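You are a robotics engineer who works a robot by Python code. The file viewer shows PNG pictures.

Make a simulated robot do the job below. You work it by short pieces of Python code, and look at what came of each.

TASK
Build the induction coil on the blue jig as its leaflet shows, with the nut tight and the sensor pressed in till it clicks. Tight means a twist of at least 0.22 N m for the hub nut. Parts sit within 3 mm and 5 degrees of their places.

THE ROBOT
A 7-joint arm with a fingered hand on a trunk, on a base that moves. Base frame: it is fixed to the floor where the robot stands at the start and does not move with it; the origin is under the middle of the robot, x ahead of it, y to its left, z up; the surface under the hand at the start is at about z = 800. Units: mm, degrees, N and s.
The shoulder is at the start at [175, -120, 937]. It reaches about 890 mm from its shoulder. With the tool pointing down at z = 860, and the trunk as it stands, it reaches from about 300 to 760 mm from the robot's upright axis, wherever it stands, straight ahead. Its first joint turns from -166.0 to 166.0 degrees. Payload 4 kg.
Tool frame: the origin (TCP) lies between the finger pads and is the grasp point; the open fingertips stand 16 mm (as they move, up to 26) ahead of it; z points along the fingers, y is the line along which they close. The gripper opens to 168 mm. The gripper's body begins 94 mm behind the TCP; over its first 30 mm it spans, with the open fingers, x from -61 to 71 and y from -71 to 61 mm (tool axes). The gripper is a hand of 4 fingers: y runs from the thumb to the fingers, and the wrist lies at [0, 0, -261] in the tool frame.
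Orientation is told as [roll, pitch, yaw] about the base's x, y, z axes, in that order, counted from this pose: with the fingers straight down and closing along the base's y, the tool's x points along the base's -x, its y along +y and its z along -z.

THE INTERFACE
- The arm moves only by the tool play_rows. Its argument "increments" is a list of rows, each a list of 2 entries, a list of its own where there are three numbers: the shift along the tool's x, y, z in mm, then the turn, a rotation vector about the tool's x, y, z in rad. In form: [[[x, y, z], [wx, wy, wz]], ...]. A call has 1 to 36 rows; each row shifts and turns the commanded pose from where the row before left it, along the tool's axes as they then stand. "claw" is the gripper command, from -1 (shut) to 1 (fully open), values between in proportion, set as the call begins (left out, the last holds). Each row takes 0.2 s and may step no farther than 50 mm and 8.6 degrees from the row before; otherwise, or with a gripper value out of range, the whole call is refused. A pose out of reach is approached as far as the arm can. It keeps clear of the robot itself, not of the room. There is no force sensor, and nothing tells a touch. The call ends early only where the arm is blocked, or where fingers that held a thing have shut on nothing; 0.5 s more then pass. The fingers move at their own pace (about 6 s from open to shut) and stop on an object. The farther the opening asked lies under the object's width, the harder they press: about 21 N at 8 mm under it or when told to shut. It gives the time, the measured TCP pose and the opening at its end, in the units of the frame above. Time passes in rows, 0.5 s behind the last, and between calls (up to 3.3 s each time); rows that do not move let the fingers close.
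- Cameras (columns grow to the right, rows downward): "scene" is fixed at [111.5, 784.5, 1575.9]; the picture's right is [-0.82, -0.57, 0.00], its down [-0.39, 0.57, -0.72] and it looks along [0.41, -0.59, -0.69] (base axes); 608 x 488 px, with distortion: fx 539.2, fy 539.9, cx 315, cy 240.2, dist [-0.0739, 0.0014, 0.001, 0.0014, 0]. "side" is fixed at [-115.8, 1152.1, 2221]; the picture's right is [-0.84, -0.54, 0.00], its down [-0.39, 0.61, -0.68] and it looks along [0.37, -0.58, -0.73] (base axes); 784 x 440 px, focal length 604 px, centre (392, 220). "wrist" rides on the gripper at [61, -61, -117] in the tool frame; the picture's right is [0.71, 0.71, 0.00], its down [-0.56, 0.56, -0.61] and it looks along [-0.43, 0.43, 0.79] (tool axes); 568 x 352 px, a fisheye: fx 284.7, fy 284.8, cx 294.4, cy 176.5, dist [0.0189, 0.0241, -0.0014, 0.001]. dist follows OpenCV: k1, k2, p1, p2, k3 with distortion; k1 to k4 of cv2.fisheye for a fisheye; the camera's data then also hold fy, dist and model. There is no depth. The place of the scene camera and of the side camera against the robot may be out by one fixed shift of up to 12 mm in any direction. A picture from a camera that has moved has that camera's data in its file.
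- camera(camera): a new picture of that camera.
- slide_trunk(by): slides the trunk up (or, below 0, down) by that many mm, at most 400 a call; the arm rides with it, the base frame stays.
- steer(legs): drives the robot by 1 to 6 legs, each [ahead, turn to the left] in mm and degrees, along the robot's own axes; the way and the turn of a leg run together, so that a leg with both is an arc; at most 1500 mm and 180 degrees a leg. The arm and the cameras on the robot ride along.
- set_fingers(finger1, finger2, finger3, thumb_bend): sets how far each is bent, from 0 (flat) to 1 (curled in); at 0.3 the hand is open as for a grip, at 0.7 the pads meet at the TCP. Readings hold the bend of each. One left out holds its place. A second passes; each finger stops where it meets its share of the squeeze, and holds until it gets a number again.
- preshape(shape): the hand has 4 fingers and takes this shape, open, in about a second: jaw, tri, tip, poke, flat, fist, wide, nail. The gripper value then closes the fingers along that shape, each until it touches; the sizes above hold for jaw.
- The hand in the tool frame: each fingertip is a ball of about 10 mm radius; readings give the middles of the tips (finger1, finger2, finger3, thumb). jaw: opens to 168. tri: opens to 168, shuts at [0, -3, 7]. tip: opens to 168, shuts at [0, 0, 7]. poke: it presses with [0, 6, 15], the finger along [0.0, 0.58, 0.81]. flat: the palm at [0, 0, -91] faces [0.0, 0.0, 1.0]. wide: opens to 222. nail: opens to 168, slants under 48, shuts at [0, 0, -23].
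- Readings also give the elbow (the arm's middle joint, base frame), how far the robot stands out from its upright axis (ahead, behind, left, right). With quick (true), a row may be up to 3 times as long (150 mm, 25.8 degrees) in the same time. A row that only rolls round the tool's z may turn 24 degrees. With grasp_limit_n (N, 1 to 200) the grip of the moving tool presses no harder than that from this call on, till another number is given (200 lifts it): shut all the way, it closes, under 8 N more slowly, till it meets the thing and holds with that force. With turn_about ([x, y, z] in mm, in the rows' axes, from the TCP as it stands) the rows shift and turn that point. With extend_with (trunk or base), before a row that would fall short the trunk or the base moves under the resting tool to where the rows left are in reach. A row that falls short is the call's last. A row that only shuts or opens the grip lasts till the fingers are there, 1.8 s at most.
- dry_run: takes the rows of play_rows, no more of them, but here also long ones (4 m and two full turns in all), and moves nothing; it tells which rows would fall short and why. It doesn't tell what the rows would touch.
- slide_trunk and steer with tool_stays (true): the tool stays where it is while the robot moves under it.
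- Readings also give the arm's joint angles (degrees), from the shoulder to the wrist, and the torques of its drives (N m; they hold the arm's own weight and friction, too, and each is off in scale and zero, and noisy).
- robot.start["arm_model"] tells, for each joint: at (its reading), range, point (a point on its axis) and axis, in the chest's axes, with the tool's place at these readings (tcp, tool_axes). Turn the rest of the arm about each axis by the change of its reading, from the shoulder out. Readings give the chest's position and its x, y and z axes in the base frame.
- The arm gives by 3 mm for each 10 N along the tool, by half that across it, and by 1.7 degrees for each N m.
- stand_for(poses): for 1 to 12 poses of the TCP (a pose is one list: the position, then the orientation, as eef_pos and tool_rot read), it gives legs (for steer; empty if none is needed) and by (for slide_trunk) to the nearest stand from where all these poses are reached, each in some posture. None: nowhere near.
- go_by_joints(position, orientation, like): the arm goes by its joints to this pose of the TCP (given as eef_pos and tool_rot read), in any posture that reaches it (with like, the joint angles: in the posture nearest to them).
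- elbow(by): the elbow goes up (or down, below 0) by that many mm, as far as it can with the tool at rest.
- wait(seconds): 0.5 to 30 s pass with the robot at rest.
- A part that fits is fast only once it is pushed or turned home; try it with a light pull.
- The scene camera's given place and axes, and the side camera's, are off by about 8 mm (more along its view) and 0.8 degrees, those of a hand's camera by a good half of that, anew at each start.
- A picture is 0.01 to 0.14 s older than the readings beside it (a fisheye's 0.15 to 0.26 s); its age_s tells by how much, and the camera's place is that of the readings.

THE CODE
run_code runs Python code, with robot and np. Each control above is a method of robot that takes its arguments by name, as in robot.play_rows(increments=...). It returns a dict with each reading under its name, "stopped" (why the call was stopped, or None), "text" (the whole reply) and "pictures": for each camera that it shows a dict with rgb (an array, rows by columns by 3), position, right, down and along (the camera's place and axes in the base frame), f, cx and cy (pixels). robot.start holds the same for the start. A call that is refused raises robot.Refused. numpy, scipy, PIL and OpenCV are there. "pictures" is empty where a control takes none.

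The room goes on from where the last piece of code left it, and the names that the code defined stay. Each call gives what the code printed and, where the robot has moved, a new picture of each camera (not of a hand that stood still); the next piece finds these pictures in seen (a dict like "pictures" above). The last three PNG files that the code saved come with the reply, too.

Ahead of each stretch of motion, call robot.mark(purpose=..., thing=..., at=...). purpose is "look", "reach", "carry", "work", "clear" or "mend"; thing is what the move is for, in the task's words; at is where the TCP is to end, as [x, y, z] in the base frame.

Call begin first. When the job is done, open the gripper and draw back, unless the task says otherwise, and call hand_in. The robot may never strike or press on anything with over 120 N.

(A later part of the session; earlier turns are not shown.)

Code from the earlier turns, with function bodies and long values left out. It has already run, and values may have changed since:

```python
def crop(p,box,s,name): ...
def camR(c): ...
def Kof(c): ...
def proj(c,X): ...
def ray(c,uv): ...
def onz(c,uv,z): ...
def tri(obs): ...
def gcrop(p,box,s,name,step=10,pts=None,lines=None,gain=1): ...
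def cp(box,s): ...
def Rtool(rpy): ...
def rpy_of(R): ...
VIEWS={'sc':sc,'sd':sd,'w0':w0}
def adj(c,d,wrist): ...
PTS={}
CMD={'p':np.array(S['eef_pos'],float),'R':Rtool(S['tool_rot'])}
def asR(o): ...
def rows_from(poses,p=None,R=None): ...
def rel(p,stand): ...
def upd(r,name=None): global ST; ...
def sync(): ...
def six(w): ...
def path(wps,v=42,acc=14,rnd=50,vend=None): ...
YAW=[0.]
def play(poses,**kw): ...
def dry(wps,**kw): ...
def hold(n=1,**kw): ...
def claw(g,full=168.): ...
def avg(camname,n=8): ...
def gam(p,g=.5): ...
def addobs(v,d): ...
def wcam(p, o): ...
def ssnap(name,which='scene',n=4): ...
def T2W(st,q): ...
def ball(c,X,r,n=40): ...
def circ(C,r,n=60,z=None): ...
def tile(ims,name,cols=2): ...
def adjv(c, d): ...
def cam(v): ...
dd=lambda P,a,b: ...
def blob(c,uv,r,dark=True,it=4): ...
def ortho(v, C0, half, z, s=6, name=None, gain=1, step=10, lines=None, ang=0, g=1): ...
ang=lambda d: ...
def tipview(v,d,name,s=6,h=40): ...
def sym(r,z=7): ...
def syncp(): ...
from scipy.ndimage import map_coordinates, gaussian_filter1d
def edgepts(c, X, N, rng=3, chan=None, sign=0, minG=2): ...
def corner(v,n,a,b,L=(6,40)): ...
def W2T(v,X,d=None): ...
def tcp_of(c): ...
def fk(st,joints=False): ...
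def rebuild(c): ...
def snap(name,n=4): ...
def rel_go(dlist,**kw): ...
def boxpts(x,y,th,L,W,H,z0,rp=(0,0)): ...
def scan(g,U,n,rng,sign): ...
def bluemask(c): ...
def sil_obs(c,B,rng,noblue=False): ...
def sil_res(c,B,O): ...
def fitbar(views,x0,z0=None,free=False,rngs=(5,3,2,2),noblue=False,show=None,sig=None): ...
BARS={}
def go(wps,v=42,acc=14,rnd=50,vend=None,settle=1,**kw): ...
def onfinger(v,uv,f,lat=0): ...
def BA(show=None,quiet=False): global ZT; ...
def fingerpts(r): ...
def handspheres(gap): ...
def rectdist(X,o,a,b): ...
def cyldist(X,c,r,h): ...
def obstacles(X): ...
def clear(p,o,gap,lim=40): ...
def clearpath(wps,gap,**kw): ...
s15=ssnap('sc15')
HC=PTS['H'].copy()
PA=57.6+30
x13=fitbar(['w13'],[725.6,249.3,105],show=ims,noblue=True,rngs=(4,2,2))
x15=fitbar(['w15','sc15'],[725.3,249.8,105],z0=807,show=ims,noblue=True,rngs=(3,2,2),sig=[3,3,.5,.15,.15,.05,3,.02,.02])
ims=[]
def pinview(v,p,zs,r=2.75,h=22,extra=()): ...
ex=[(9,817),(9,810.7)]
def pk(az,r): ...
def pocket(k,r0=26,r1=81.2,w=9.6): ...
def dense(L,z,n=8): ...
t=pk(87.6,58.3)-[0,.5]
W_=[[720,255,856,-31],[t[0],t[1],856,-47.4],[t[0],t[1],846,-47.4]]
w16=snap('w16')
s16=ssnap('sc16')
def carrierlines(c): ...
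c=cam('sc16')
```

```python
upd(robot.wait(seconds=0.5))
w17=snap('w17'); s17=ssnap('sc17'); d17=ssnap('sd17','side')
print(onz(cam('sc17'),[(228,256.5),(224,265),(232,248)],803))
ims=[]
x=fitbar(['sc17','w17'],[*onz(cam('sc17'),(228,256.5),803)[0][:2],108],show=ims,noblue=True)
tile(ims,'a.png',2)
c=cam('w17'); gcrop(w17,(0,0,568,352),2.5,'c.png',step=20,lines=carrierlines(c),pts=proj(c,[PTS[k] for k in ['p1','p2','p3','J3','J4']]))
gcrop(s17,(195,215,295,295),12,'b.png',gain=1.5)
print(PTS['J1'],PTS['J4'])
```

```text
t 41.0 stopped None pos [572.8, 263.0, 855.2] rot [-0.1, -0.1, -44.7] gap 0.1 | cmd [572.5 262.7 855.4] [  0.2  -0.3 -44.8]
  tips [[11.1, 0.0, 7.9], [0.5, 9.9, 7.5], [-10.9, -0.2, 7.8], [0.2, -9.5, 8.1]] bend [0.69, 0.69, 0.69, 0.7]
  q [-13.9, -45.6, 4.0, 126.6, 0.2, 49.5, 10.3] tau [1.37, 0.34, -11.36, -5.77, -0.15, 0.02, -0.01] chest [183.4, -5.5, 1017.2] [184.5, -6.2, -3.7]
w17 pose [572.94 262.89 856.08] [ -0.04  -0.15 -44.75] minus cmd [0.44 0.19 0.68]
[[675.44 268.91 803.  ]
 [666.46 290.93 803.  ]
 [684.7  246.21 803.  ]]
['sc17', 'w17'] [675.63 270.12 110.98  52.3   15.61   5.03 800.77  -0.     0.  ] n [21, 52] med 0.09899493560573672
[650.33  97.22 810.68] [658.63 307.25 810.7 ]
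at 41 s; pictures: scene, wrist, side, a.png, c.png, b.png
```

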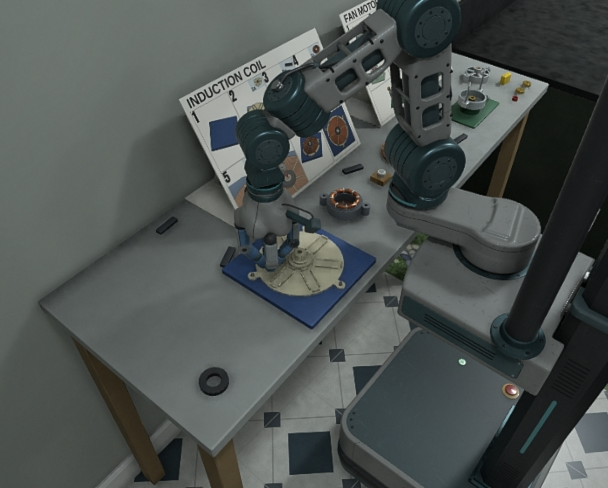

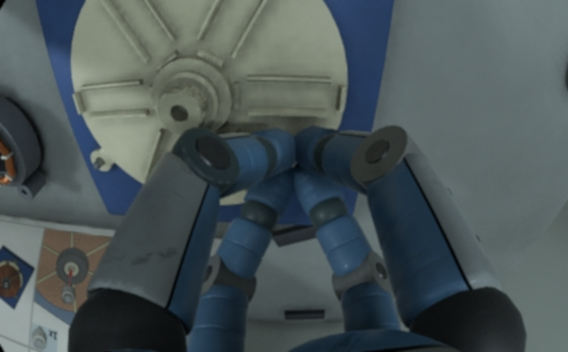

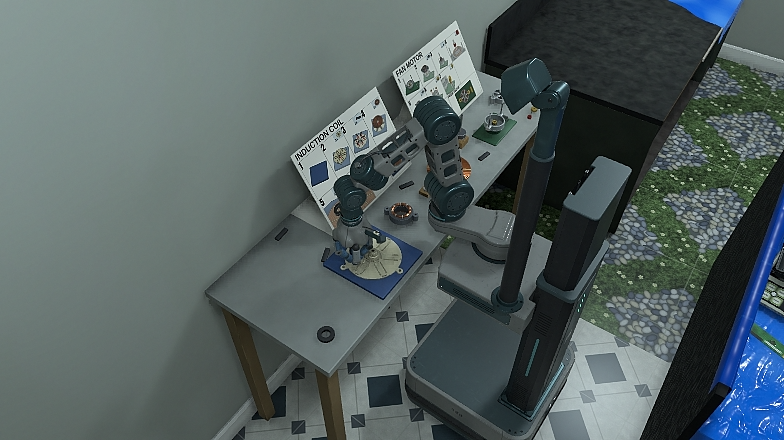

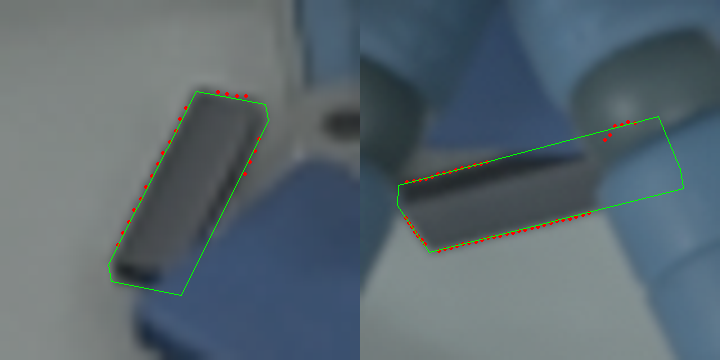

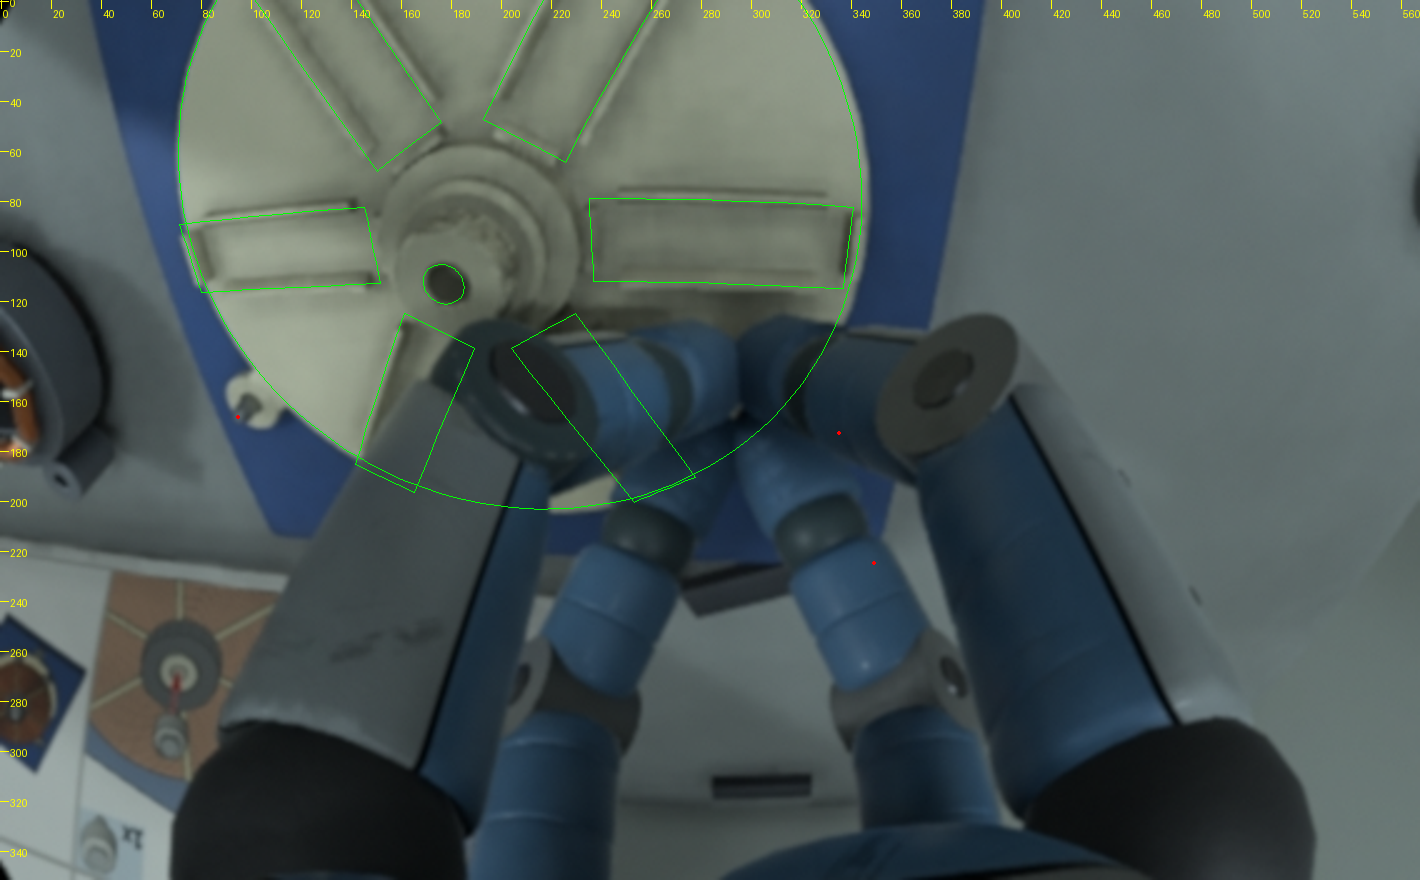

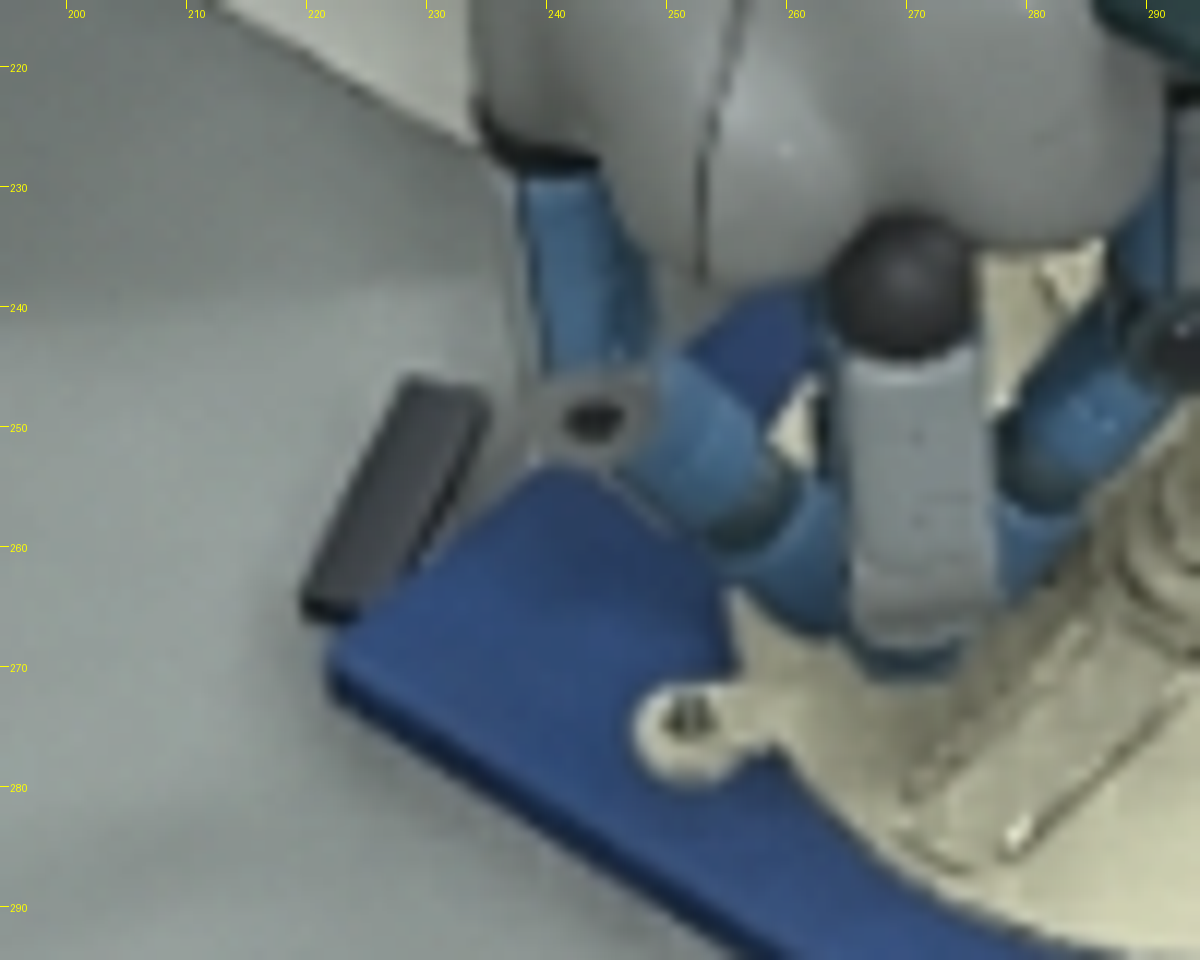

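```python
def syncv(v): st=VIEWS[v]['st']; CMD['p']=np.array(st['eef_pos']); CMD['R']=Rtool(st['tool_rot'])
syncv('w17'); YAW[0]=-44.75
BARS[2]=x; u=np.array([np.cos(np.radians(x[2])),np.sin(np.radians(x[2]))]); t=x[:2]-8*u
robot.mark(purpose='mend',thing='ferrite bar',at=[t[0]+22,t[1]+85,822])
W_=[[t[0],t[1],850,-24],[t[0],t[1],822,-24]]
print(clearpath(W_,0))
go(W_,v=30,acc=10,vend=3,rnd=20)
w18=snap('w18')
rel_go([[12,10,0,0],[22,85,0,0]],v=12,acc=3,vend=4,rnd=15)
w19=snap('w19'); s19=ssnap('sc19')
gcrop(s19,(150,215,260,315),10,'b.png',gain=1.5)
```

```text
{'board': (30.9, 2, -42, [678.0, 263.0, 822.0])}
t 43.9 stopped None pos [678.2, 262.7, 826.5] rot [0.0, -0.3, -23.9] gap 0.1 | cmd [678.5  262.65 822.  ] [  0.   0. -24.]
  tips [[10.5, 0.2, 6.7], [-0.3, 9.3, 6.8], [-10.7, 0.0, 7.5], [-0.6, -10.1, 6.8]] bend [0.69, 0.7, 0.69, 0.7]
  q [-8.9, -38.7, 22.4, 108.2, 0.3, 49.2, -22.6] tau [1.21, 0.23, -12.19, -2.83, -0.14, 0.25, 0.04] chest [182.9, -5.8, 1017.3] [184.5, -6.2, -3.7]
w18 pose [679.   262.55 826.71] [  0.1   -0.33 -23.92] minus cmd [ 0.5  -0.1   4.71]
t 46.9 stopped None pos [701.2, 346.6, 823.1] rot [0.0, -0.2, -23.9] gap 0.1 | cmd [700.5  347.65 822.  ] [  0.   0. -24.]
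  tips [[11.1, 0.2, 7.1], [-0.2, 9.9, 8.0], [-11.9, 0.4, 7.5], [-0.6, -10.1, 6.8]] bend [0.69, 0.69, 0.69, 0.7]
  q [-17.6, -33.3, 33.9, 90.2, 0.3, 55.7, -19.4] tau [1.32, 0.35, -21.52, -5.89, -0.09, -0.07, 0.03] chest [183.4, -5.5, 1017.2] [184.5, -6.2, -3.7]
w19 pose [700.82 346.97 823.1 ] [  0.1   -0.24 -23.87] minus cmd [ 0.32 -0.67  1.1 ]
at 47 s; pictures: scene, wrist, side, b.png
```

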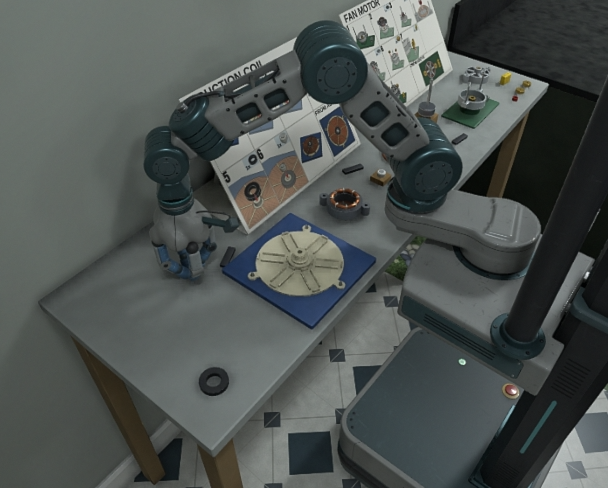

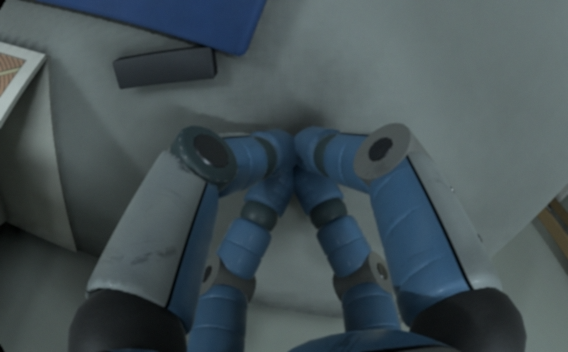

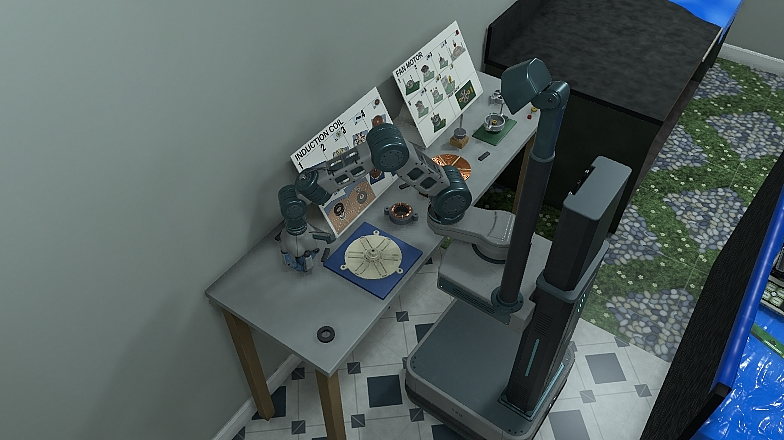

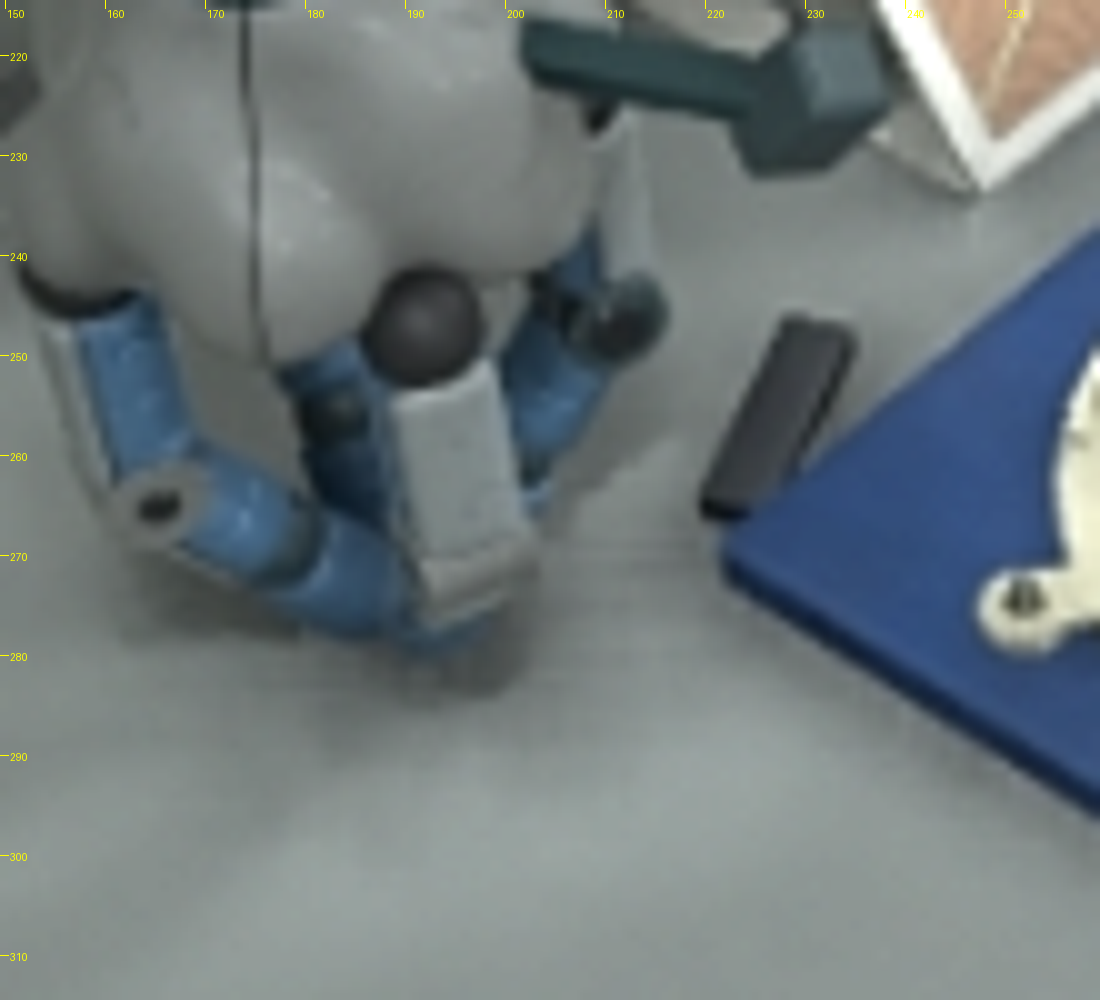

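```python
robot.mark(purpose='mend',thing='ferrite bar',at=[700.5,347.6,817])
rel_go([[0,0,-5,0]],v=3,acc=3,vend=3)
w20=snap('w20'); s20=ssnap('sc20')
ims=[]; x=fitbar(['w19'],BARS[2],show=ims,noblue=True,free=True); x2=fitbar(['w19','sc19'],BARS[2],show=ims,noblue=True,free=True)
tile(ims,'a.png',3)
gcrop(gam(w18,.7),(180,70,400,240),6,'c.png',step=20)
c=cam('sc20'); tips=T2W(w20['st'],w20['st']['fingertips'])
gcrop(gam(s20,.7),(165,250,225,300),20,'b.png',lines=[ball(c,t,10) for t in tips])
```

```text
t 48.2 stopped None pos [702.1, 347.3, 817.6] rot [0.0, -0.2, -23.9] gap 1.1 | cmd [700.5  347.65 817.  ] [  0.   0. -24.]
  tips [[11.0, 0.3, 6.6], [0.2, 9.9, 6.9], [-10.4, 0.2, 7.0], [-0.6, -10.1, 6.8]] bend [0.69, 0.7, 0.69, 0.7]
  q [-17.6, -33.2, 34.4, 90.4, 0.3, 55.0, -19.3] tau [1.45, 0.21, -20.38, -5.59, -0.1, 0.0, 0.01] chest [183.3, -5.5, 1017.2] [184.5, -6.2, -3.7]
w20 pose [701.7  346.92 818.44] [  0.12  -0.24 -23.92] minus cmd [ 1.2  -0.73  1.44]
['w19'] [675.37 270.84 111.72  50.84  14.66   7.67 800.77   0.    -0.  ] n [156] med 0.09382950840601223
['w19', 'sc19'] [675.42 270.79 111.73  50.98  14.72   7.47 800.77   0.    -0.  ] n [157, 22] med 0.09741252196892522
at 48 s; pictures: scene, wrist, side, a.png, c.png, b.png
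```

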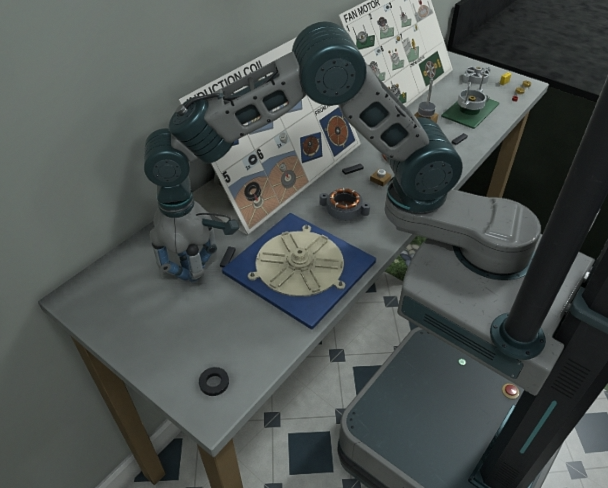

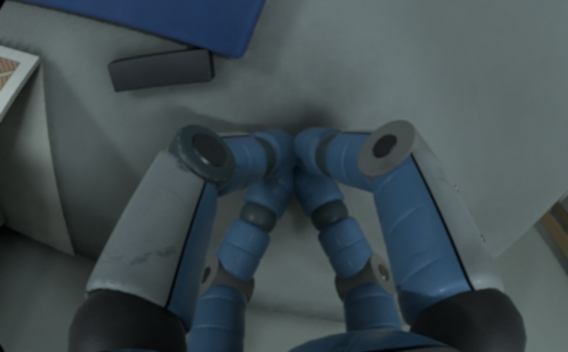

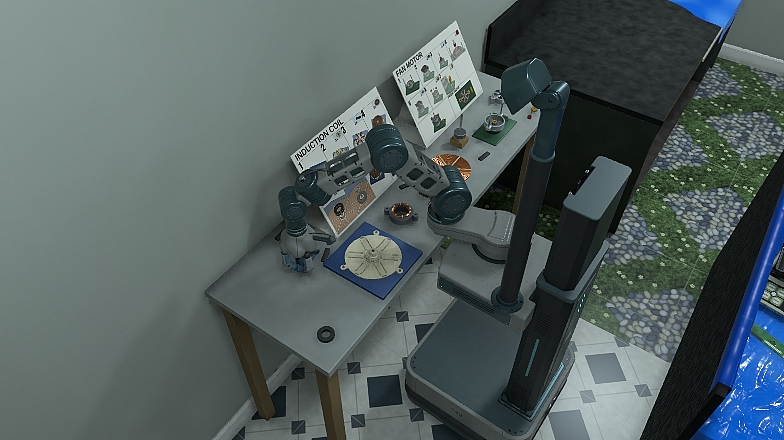

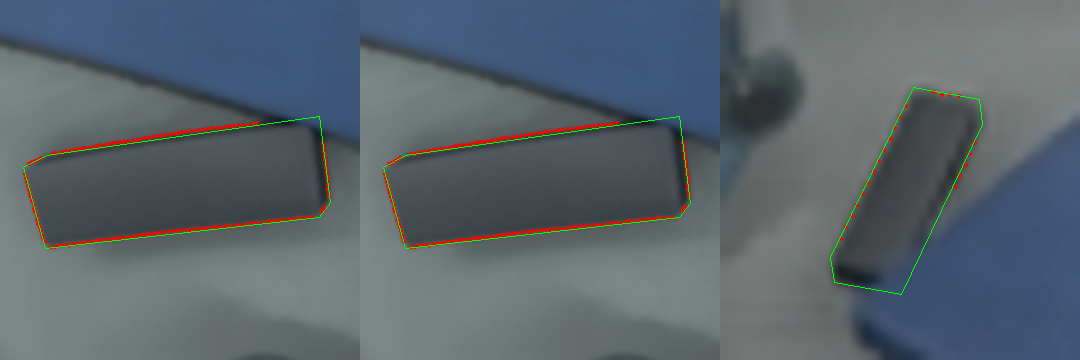

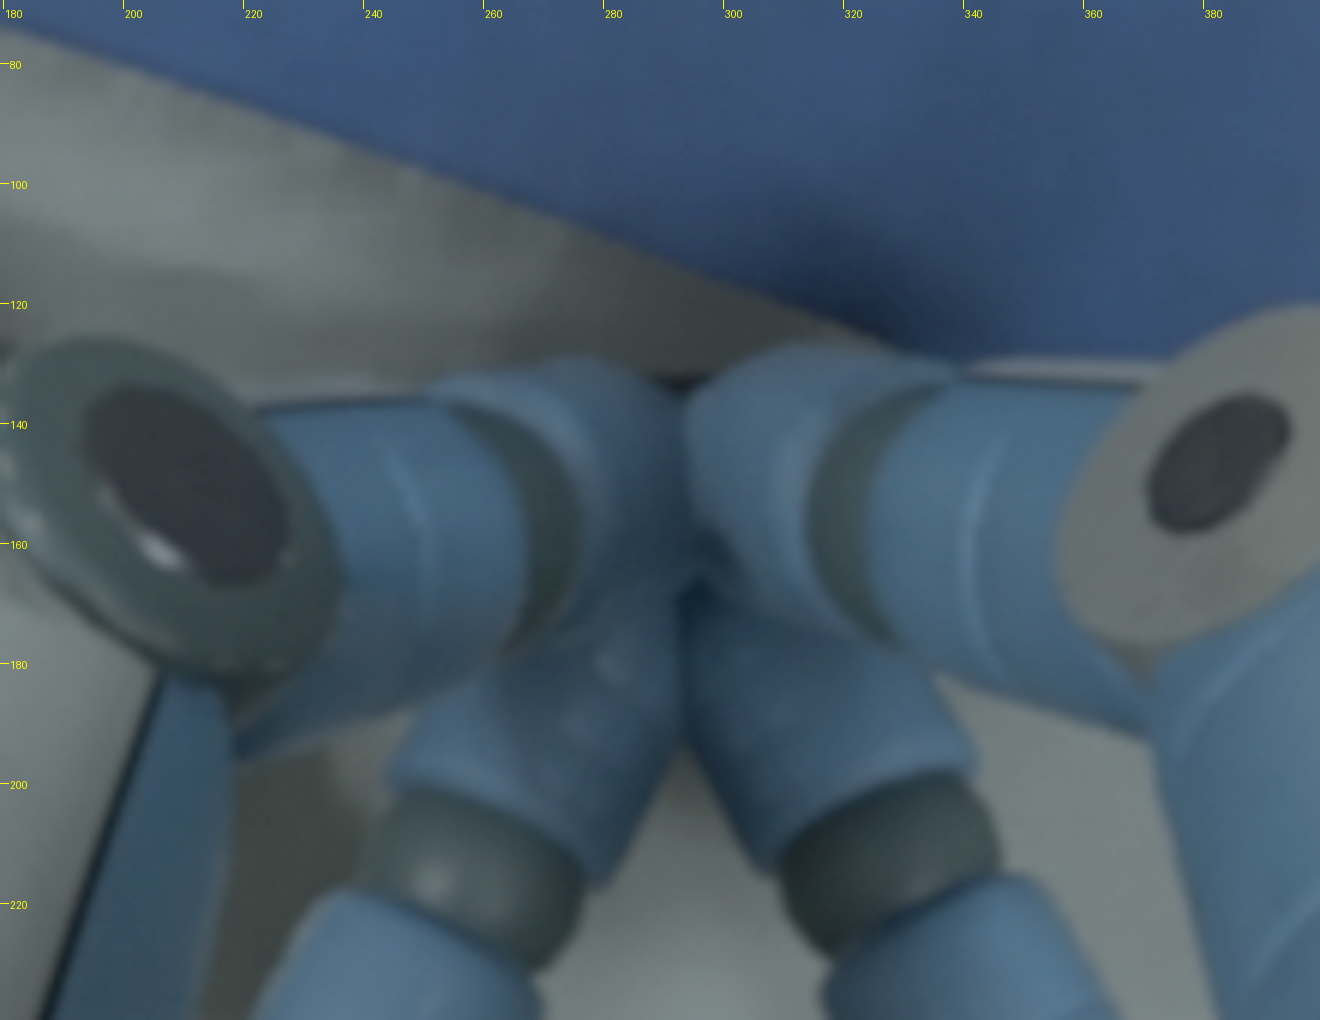

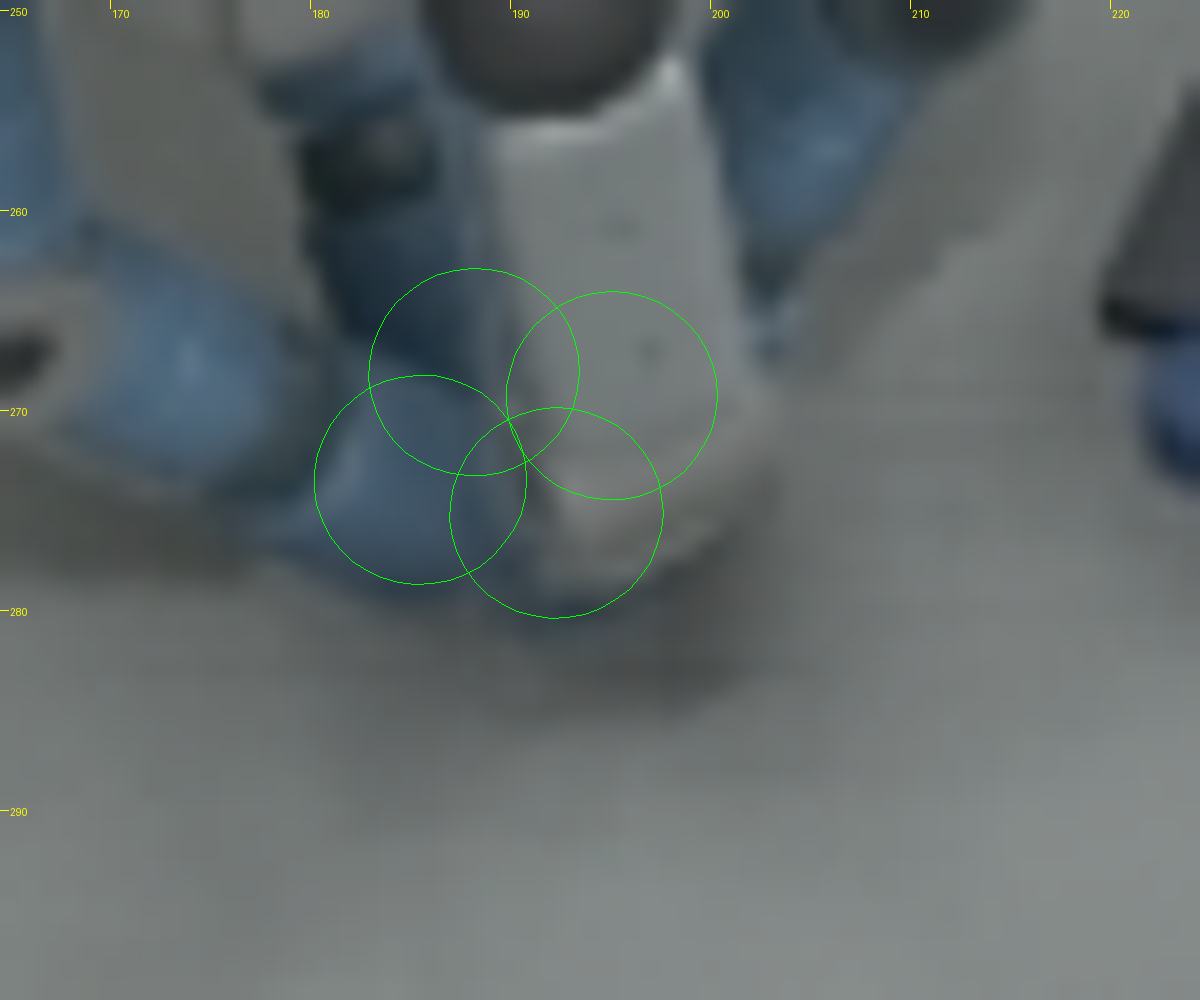

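```python
def profile(v,u,v0,v1):
    g=VIEWS[v]['rgb'].astype(float).mean(2)[:,u-3:u+4].mean(1); t=np.arange(v0,v1,.1); p=np.interp(t,np.arange(len(g)),g); d=gaussian_filter1d(p,5,order=1)*10
    from scipy.signal import find_peaks
    i,_=find_peaks(np.abs(d),height=1.5,distance=15); return [(round(t[k],1),round(d[k],1)) for k in i]
for v,u,a,b_ in [('w17',303,302,326),('w12',283,263,295),('w11',285,232,265),('w12',294,132,182),('w14',283,255,290)]:
    pr=profile(v,u,a,b_); print(v,pr)
    if len(pr)>=3:
        c=cam(v)
        for ztop in (804,806,808):
            T=onz(c,[(u,pr[1][0]),(u,pr[2][0])],ztop); D=ray(c,(u,pr[0][0]))[0]; s=np.linalg.norm((T[0]-c['position'])[:2])/np.linalg.norm(D[:2])
            print('  ',ztop,'W',np.linalg.norm(T[1]-T[0]).round(2),'H',(ztop-(c['position']+s*D)[2]).round(2),T[0],T[1])
tile([gcrop(gam(VIEWS['w12'],.7),(240,255,330,305),8,None),gcrop(gam(VIEWS['w17'],.7),(275,298,335,331),12,None),gcrop(gam(VIEWS['w20'],.7),(100,35,230,105),5.5,None),gcrop(gam(VIEWS['w4'],.7),(0,155,90,205),8,None)],'a.png')
```

```text
w17 [(np.float64(305.5), np.float64(-3.6)), (np.float64(309.6), np.float64(-14.4)), (np.float64(313.6), np.float64(7.5)), (np.float64(318.9), np.float64(11.6)), (np.float64(322.1), np.float64(-1.7))]
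   804 W 12.24 H 5.88 [825.64 273.93 804.  ] [837.88 274.21 804.  ]
   806 W 12.08 H 5.81 [821.47 273.78 806.  ] [833.55 274.06 806.  ]
   808 W 11.93 H 5.73 [817.3  273.64 808.  ] [829.23 273.92 808.  ]
w12 [(np.float64(267.2), np.float64(-2.6)), (np.float64(272.2), np.float64(-12.9)), (np.float64(278.6), np.float64(7.8)), (np.float64(281.9), np.float64(-1.5)), (np.float64(288.6), np.float64(12.3)), (np.float64(292.7), np.float64(-3.0))]
   804 W 9.58 H 4.75 [829.44 273.13 804.  ] [838.77 275.3  804.  ]
   806 W 9.42 H 4.67 [826.43 272.47 806.  ] [835.61 274.6  806.  ]
   808 W 9.26 H 4.59 [823.43 271.8  808.  ] [832.45 273.89 808.  ]
w11 [(np.float64(236.0), np.float64(-1.6)), (np.float64(241.1), np.float64(-11.7)), (np.float64(246.2), np.float64(7.4)), (np.float64(256.8), np.float64(10.9)), (np.float64(260.7), np.float64(-2.0))]
   804 W 7.13 H 5.82 [830.47 273.43 804.  ] [837.47 274.82 804.  ]
   806 W 7.04 H 5.74 [828.07 272.99 806.  ] [834.98 274.36 806.  ]
   808 W 6.95 H 5.67 [825.68 272.55 808.  ] [832.5 273.9 808. ]
w12 [(np.float64(132.9), np.float64(-2.1)), (np.float64(134.5), np.float64(-2.0)), (np.float64(137.8), np.float64(-1.6)), (np.float64(141.4), np.float64(-4.5)), (np.float64(147.6), np.float64(5.2)), (np.float64(171.8), np.float64(15.9))]
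   804 W 1.89 H 1.63 [711.01 250.79 804.  ] [712.83 251.27 804.  ]
   806 W 1.86 H 1.6 [709.92 250.48 806.  ] [711.72 250.96 806.  ]
   808 W 1.83 H 1.58 [708.84 250.18 808.  ] [710.6  250.64 808.  ]
w14 [(np.float64(258.5), np.float64(-2.5)), (np.float64(263.3), np.float64(-11.7)), (np.float64(269.3), np.float64(8.4)), (np.float64(272.5), np.float64(-1.5)), (np.float64(279.5), np.float64(12.8)), (np.float64(284.0), np.float64(-2.6))]
   804 W 8.85 H 4.84 [832.02 274.14 804.  ] [840.64 276.15 804.  ]
   806 W 8.72 H 4.77 [829.21 273.52 806.  ] [837.7 275.5 806. ]
   808 W 8.59 H 4.69 [826.4 272.9 808. ] [834.77 274.85 808.  ]
at 48 s; pictures: a.png
```

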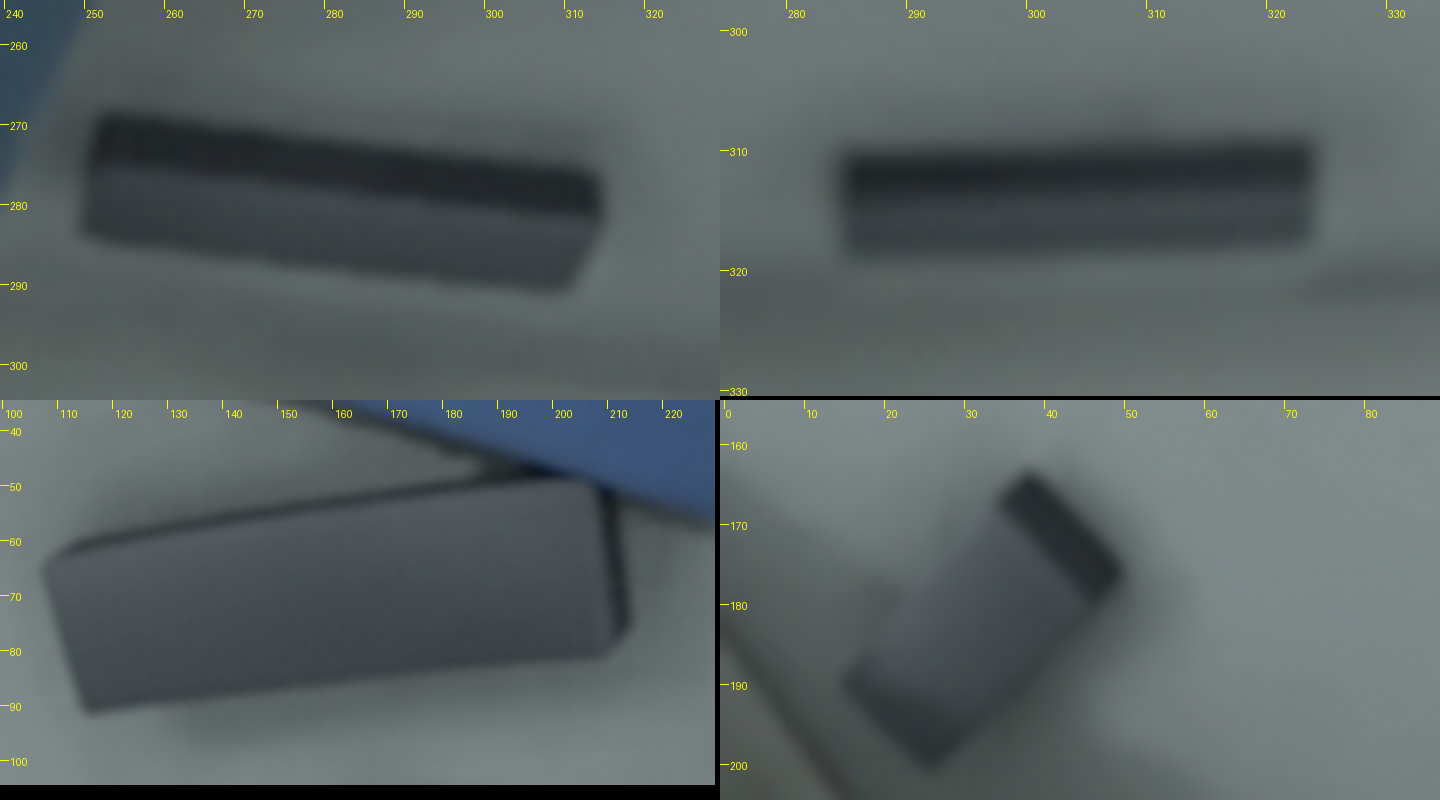

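```python
DIM=[51.6,15.0,6.]
x=fitbar(['w19','w20'],BARS[2],noblue=True); BARS[2]=x
def uvec(a): return np.array([np.cos(np.radians(a)),np.sin(np.radians(a))])
t=x[:2]-13*uvec(x[2])+[0.3,0.5]
robot.mark(purpose='mend',thing='ferrite bar',at=[t[0],t[1],822])
W_=[[700,345,838,-26],[t[0]+1,t[1],838,-47],[t[0],t[1],822,-47]]
print(t,clearpath(W_,0))
go(W_,v=30,acc=10,vend=3,rnd=[12,10])
w21=snap('w21')
gcrop(gam(w21,.7),(180,70,400,240),6,'c.png',step=20)
```

```text
['w19', 'w20'] [676.38 270.36 111.65  51.78  15.07   6.03 800.77   0.     0.  ] n [158, 160] med 0.4007085343439471
[681.48 258.77] {'board': (13.2, 2, -42, [681.0, 259.0, 822.0])}
t 51.1 stopped None pos [681.8, 259.0, 825.4] rot [0.4, -0.1, -46.8] gap 0.3 | cmd [681.48 258.77 822.  ] [  0.   0. -47.]
  tips [[11.0, 0.3, 6.6], [0.2, 9.9, 6.9], [-10.4, 0.2, 7.0], [1.1, -8.9, 6.2]] bend [0.69, 0.7, 0.69, 0.7]
  q [-11.3, -34.5, 21.3, 109.9, 0.0, 48.4, -1.3] tau [1.96, 0.82, -11.69, -3.18, 0.16, 0.04, 0.03] chest [182.8, -5.7, 1017.3] [184.5, -6.2, -3.7]
w21 pose [681.84 258.82 826.05] [  0.38  -0.1  -46.75] minus cmd [0.36 0.05 4.05]
at 51 s; pictures: scene, wrist, side, c.png
```

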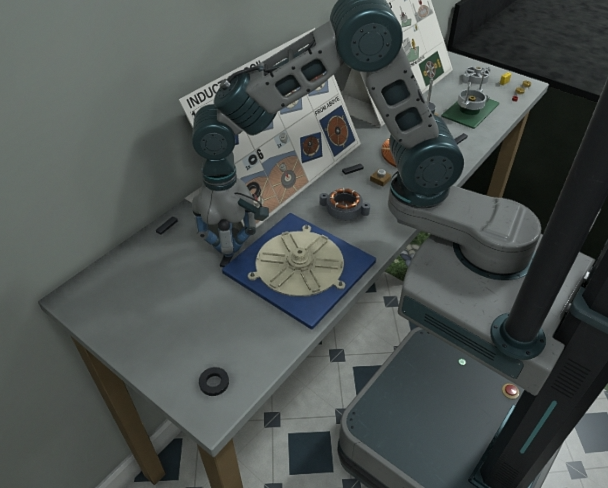

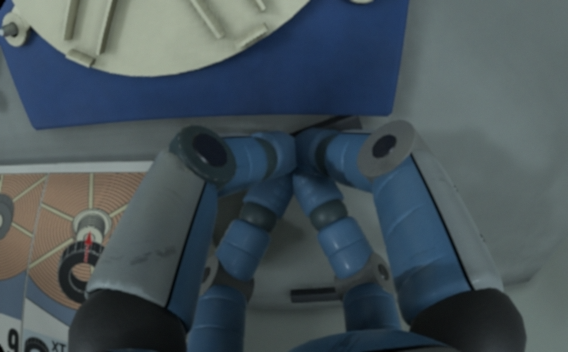

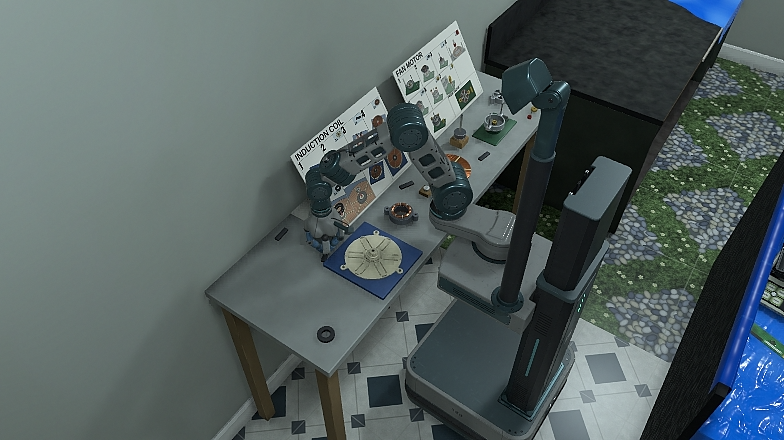

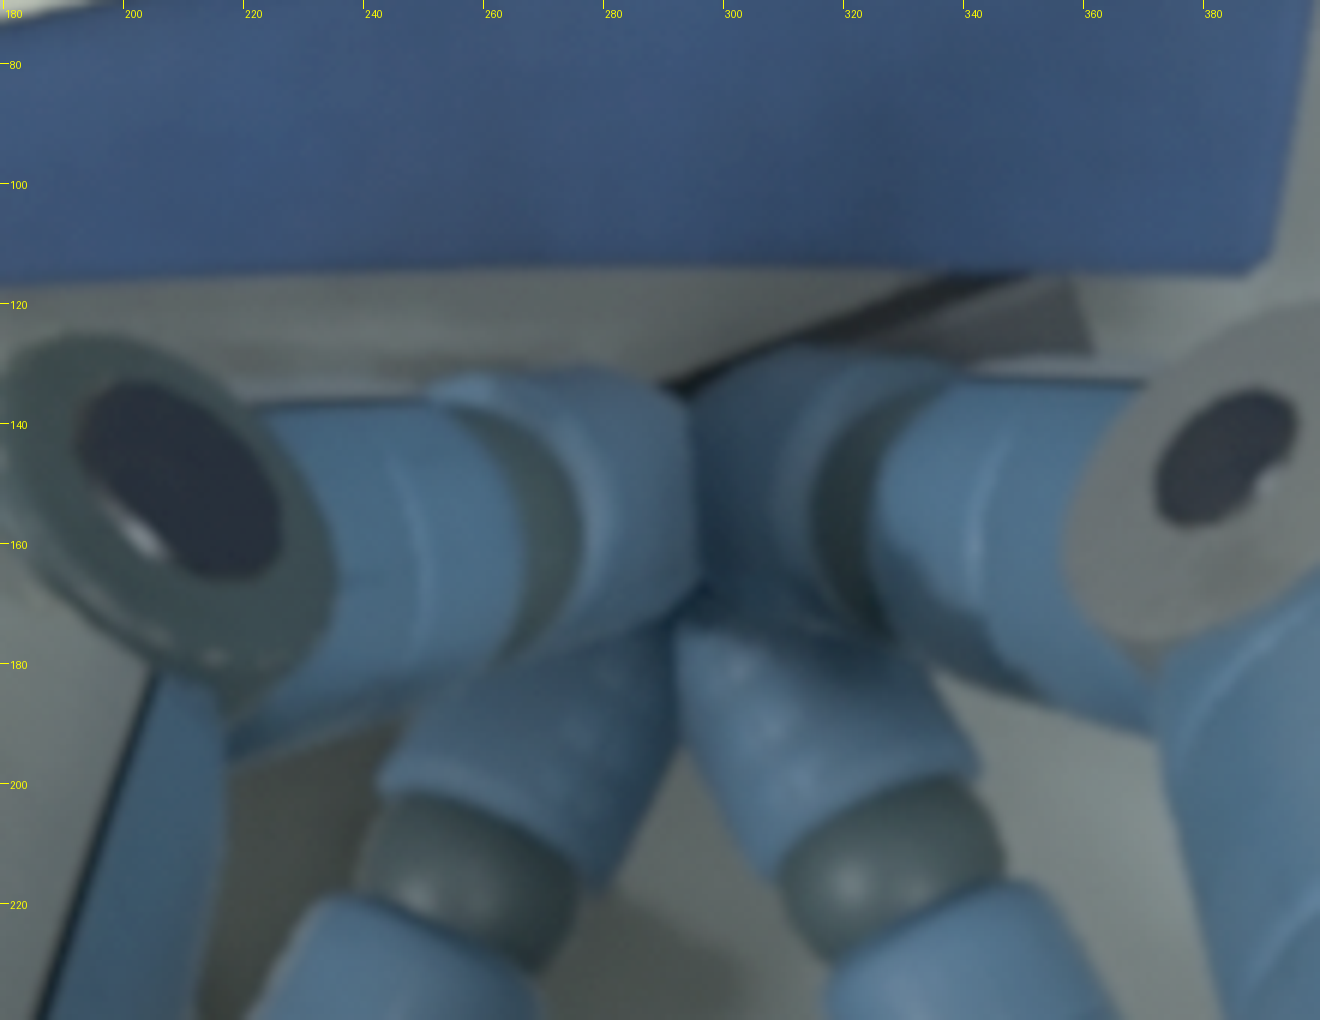

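```python
robot.mark(purpose='mend',thing='ferrite bar',at=[t[0],t[1],820])
print(clear([*t,842],-68.3,20),clear([*t,820],-68.3,10))
go([[t[0],t[1],832,-48],[t[0],t[1],842,-68.3]],v=30,acc=10,rnd=6,settle=0)
r=upd(robot.set_fingers(finger1=1.0,finger3=1.0,finger2=0.66,thumb_bend=0.66)); print(r['text'])
upd(robot.wait(seconds=0.5))
w22=snap('w22'); s22=ssnap('sc22')
gcrop(gam(s22,.7),(175,180,275,285),11,'b.png')
```

```text
{'board': (13.7, 2, -43), 'low': 825.5} {'board': (8.1, 2, -42), 'low': 803.5}
t 53.8 stopped None pos [681.5, 257.9, 841.6] rot [0.0, -0.1, -68.3] gap 0.2 | cmd [681.48 258.77 842.  ] [  0.    0.  -68.3]
  tips [[11.9, 1.0, 8.8], [-0.2, 9.8, 7.8], [-11.4, -0.2, 7.1], [0.2, -9.6, 7.2]] bend [0.69, 0.69, 0.69, 0.7]
  q [-14.2, -30.8, 18.6, 110.0, 0.4, 51.4, 19.1] tau [1.18, 0.35, -16.36, -6.0, -0.05, -0.05, -0.01] chest [183.4, -5.5, 1017.2] [184.5, -6.2, -3.7]
t 55.0 stopped None pos [681.5, 257.9, 841.6] rot [0.0, -0.1, -68.3] gap 5.1 | cmd [681.48 258.77 842.  ] [  0.    0.  -68.3]
  tips [[7.7, 0.1, 5.3], [-0.2, 18.0, 7.8], [-8.4, 0.0, 5.2], [0.6, -18.2, 6.7]] bend [0.71, 0.65, 0.71, 0.66]
  q [-14.2, -30.8, 18.6, 110.0, 0.4, 51.4, 19.1] tau [0.92, 0.4, -16.65, -5.76, -0.06, -0.09, -0.03] chest [183.4, -5.5, 1017.2] [184.5, -6.2, -3.7]
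time_s: 55.0
eef_pos: [681.5, 257.9, 841.6]
tool_rot: [0.0, -0.1, -68.3]
finger_gap: 5.1
shape: fingers
bend: [0.71, 0.65, 0.71, 0.66]
fingertips: [[7.7, 0.1, 5.3], [-0.2, 18.0, 7.8], [-8.4, 0.0, 5.2], [0.6, -18.2, 6.7]]
joint angles: [-14.2, -30.8, 18.6, 110.0, 0.4, 51.4, 19.1]
joint torques: [0.92, 0.4, -16.65, -5.76, -0.06, -0.09, -0.03]
elbow: [494.3, 96.3, 1251.8]
trunk travel left (down, up): [-501.0, 89.0]
robot x, y, heading: [184.5, -6.2, -3.7]
stands out: [545.0, 255.0, 357.0, 267.0]
chest position: [183.4, -5.5, 1017.2]
chest axes: [[0.9978, -0.0668, 0.0], [0.0668, 0.9978, -0.0001], [0.0, 0.0001, 1.0]]
t 55.5 stopped None pos [681.5, 257.9, 841.6] rot [0.0, -0.1, -68.3] gap 5.1 | cmd [681.48 258.77 842.  ] [  0.    0.  -68.3]
  tips [[7.7, 0.1, 5.3], [0.3, 17.9, 6.3], [-8.4, 0.0, 5.2], [0.6, -18.2, 6.7]] bend [0.71, 0.66, 0.71, 0.66]
  q [-14.2, -30.8, 18.6, 110.0, 0.4, 51.4, 19.1] tau [1.08, 0.31, -16.58, -5.85, -0.03, -0.05, 0.01] chest [183.4, -5.5, 1017.2] [184.5, -6.2, -3.7]
w22 pose [681.06 258.32 842.  ] [  0.08  -0.22 -68.29] minus cmd [-0.42 -0.45 -0.  ]
at 55 s; pictures: scene, wrist, side, b.png
```

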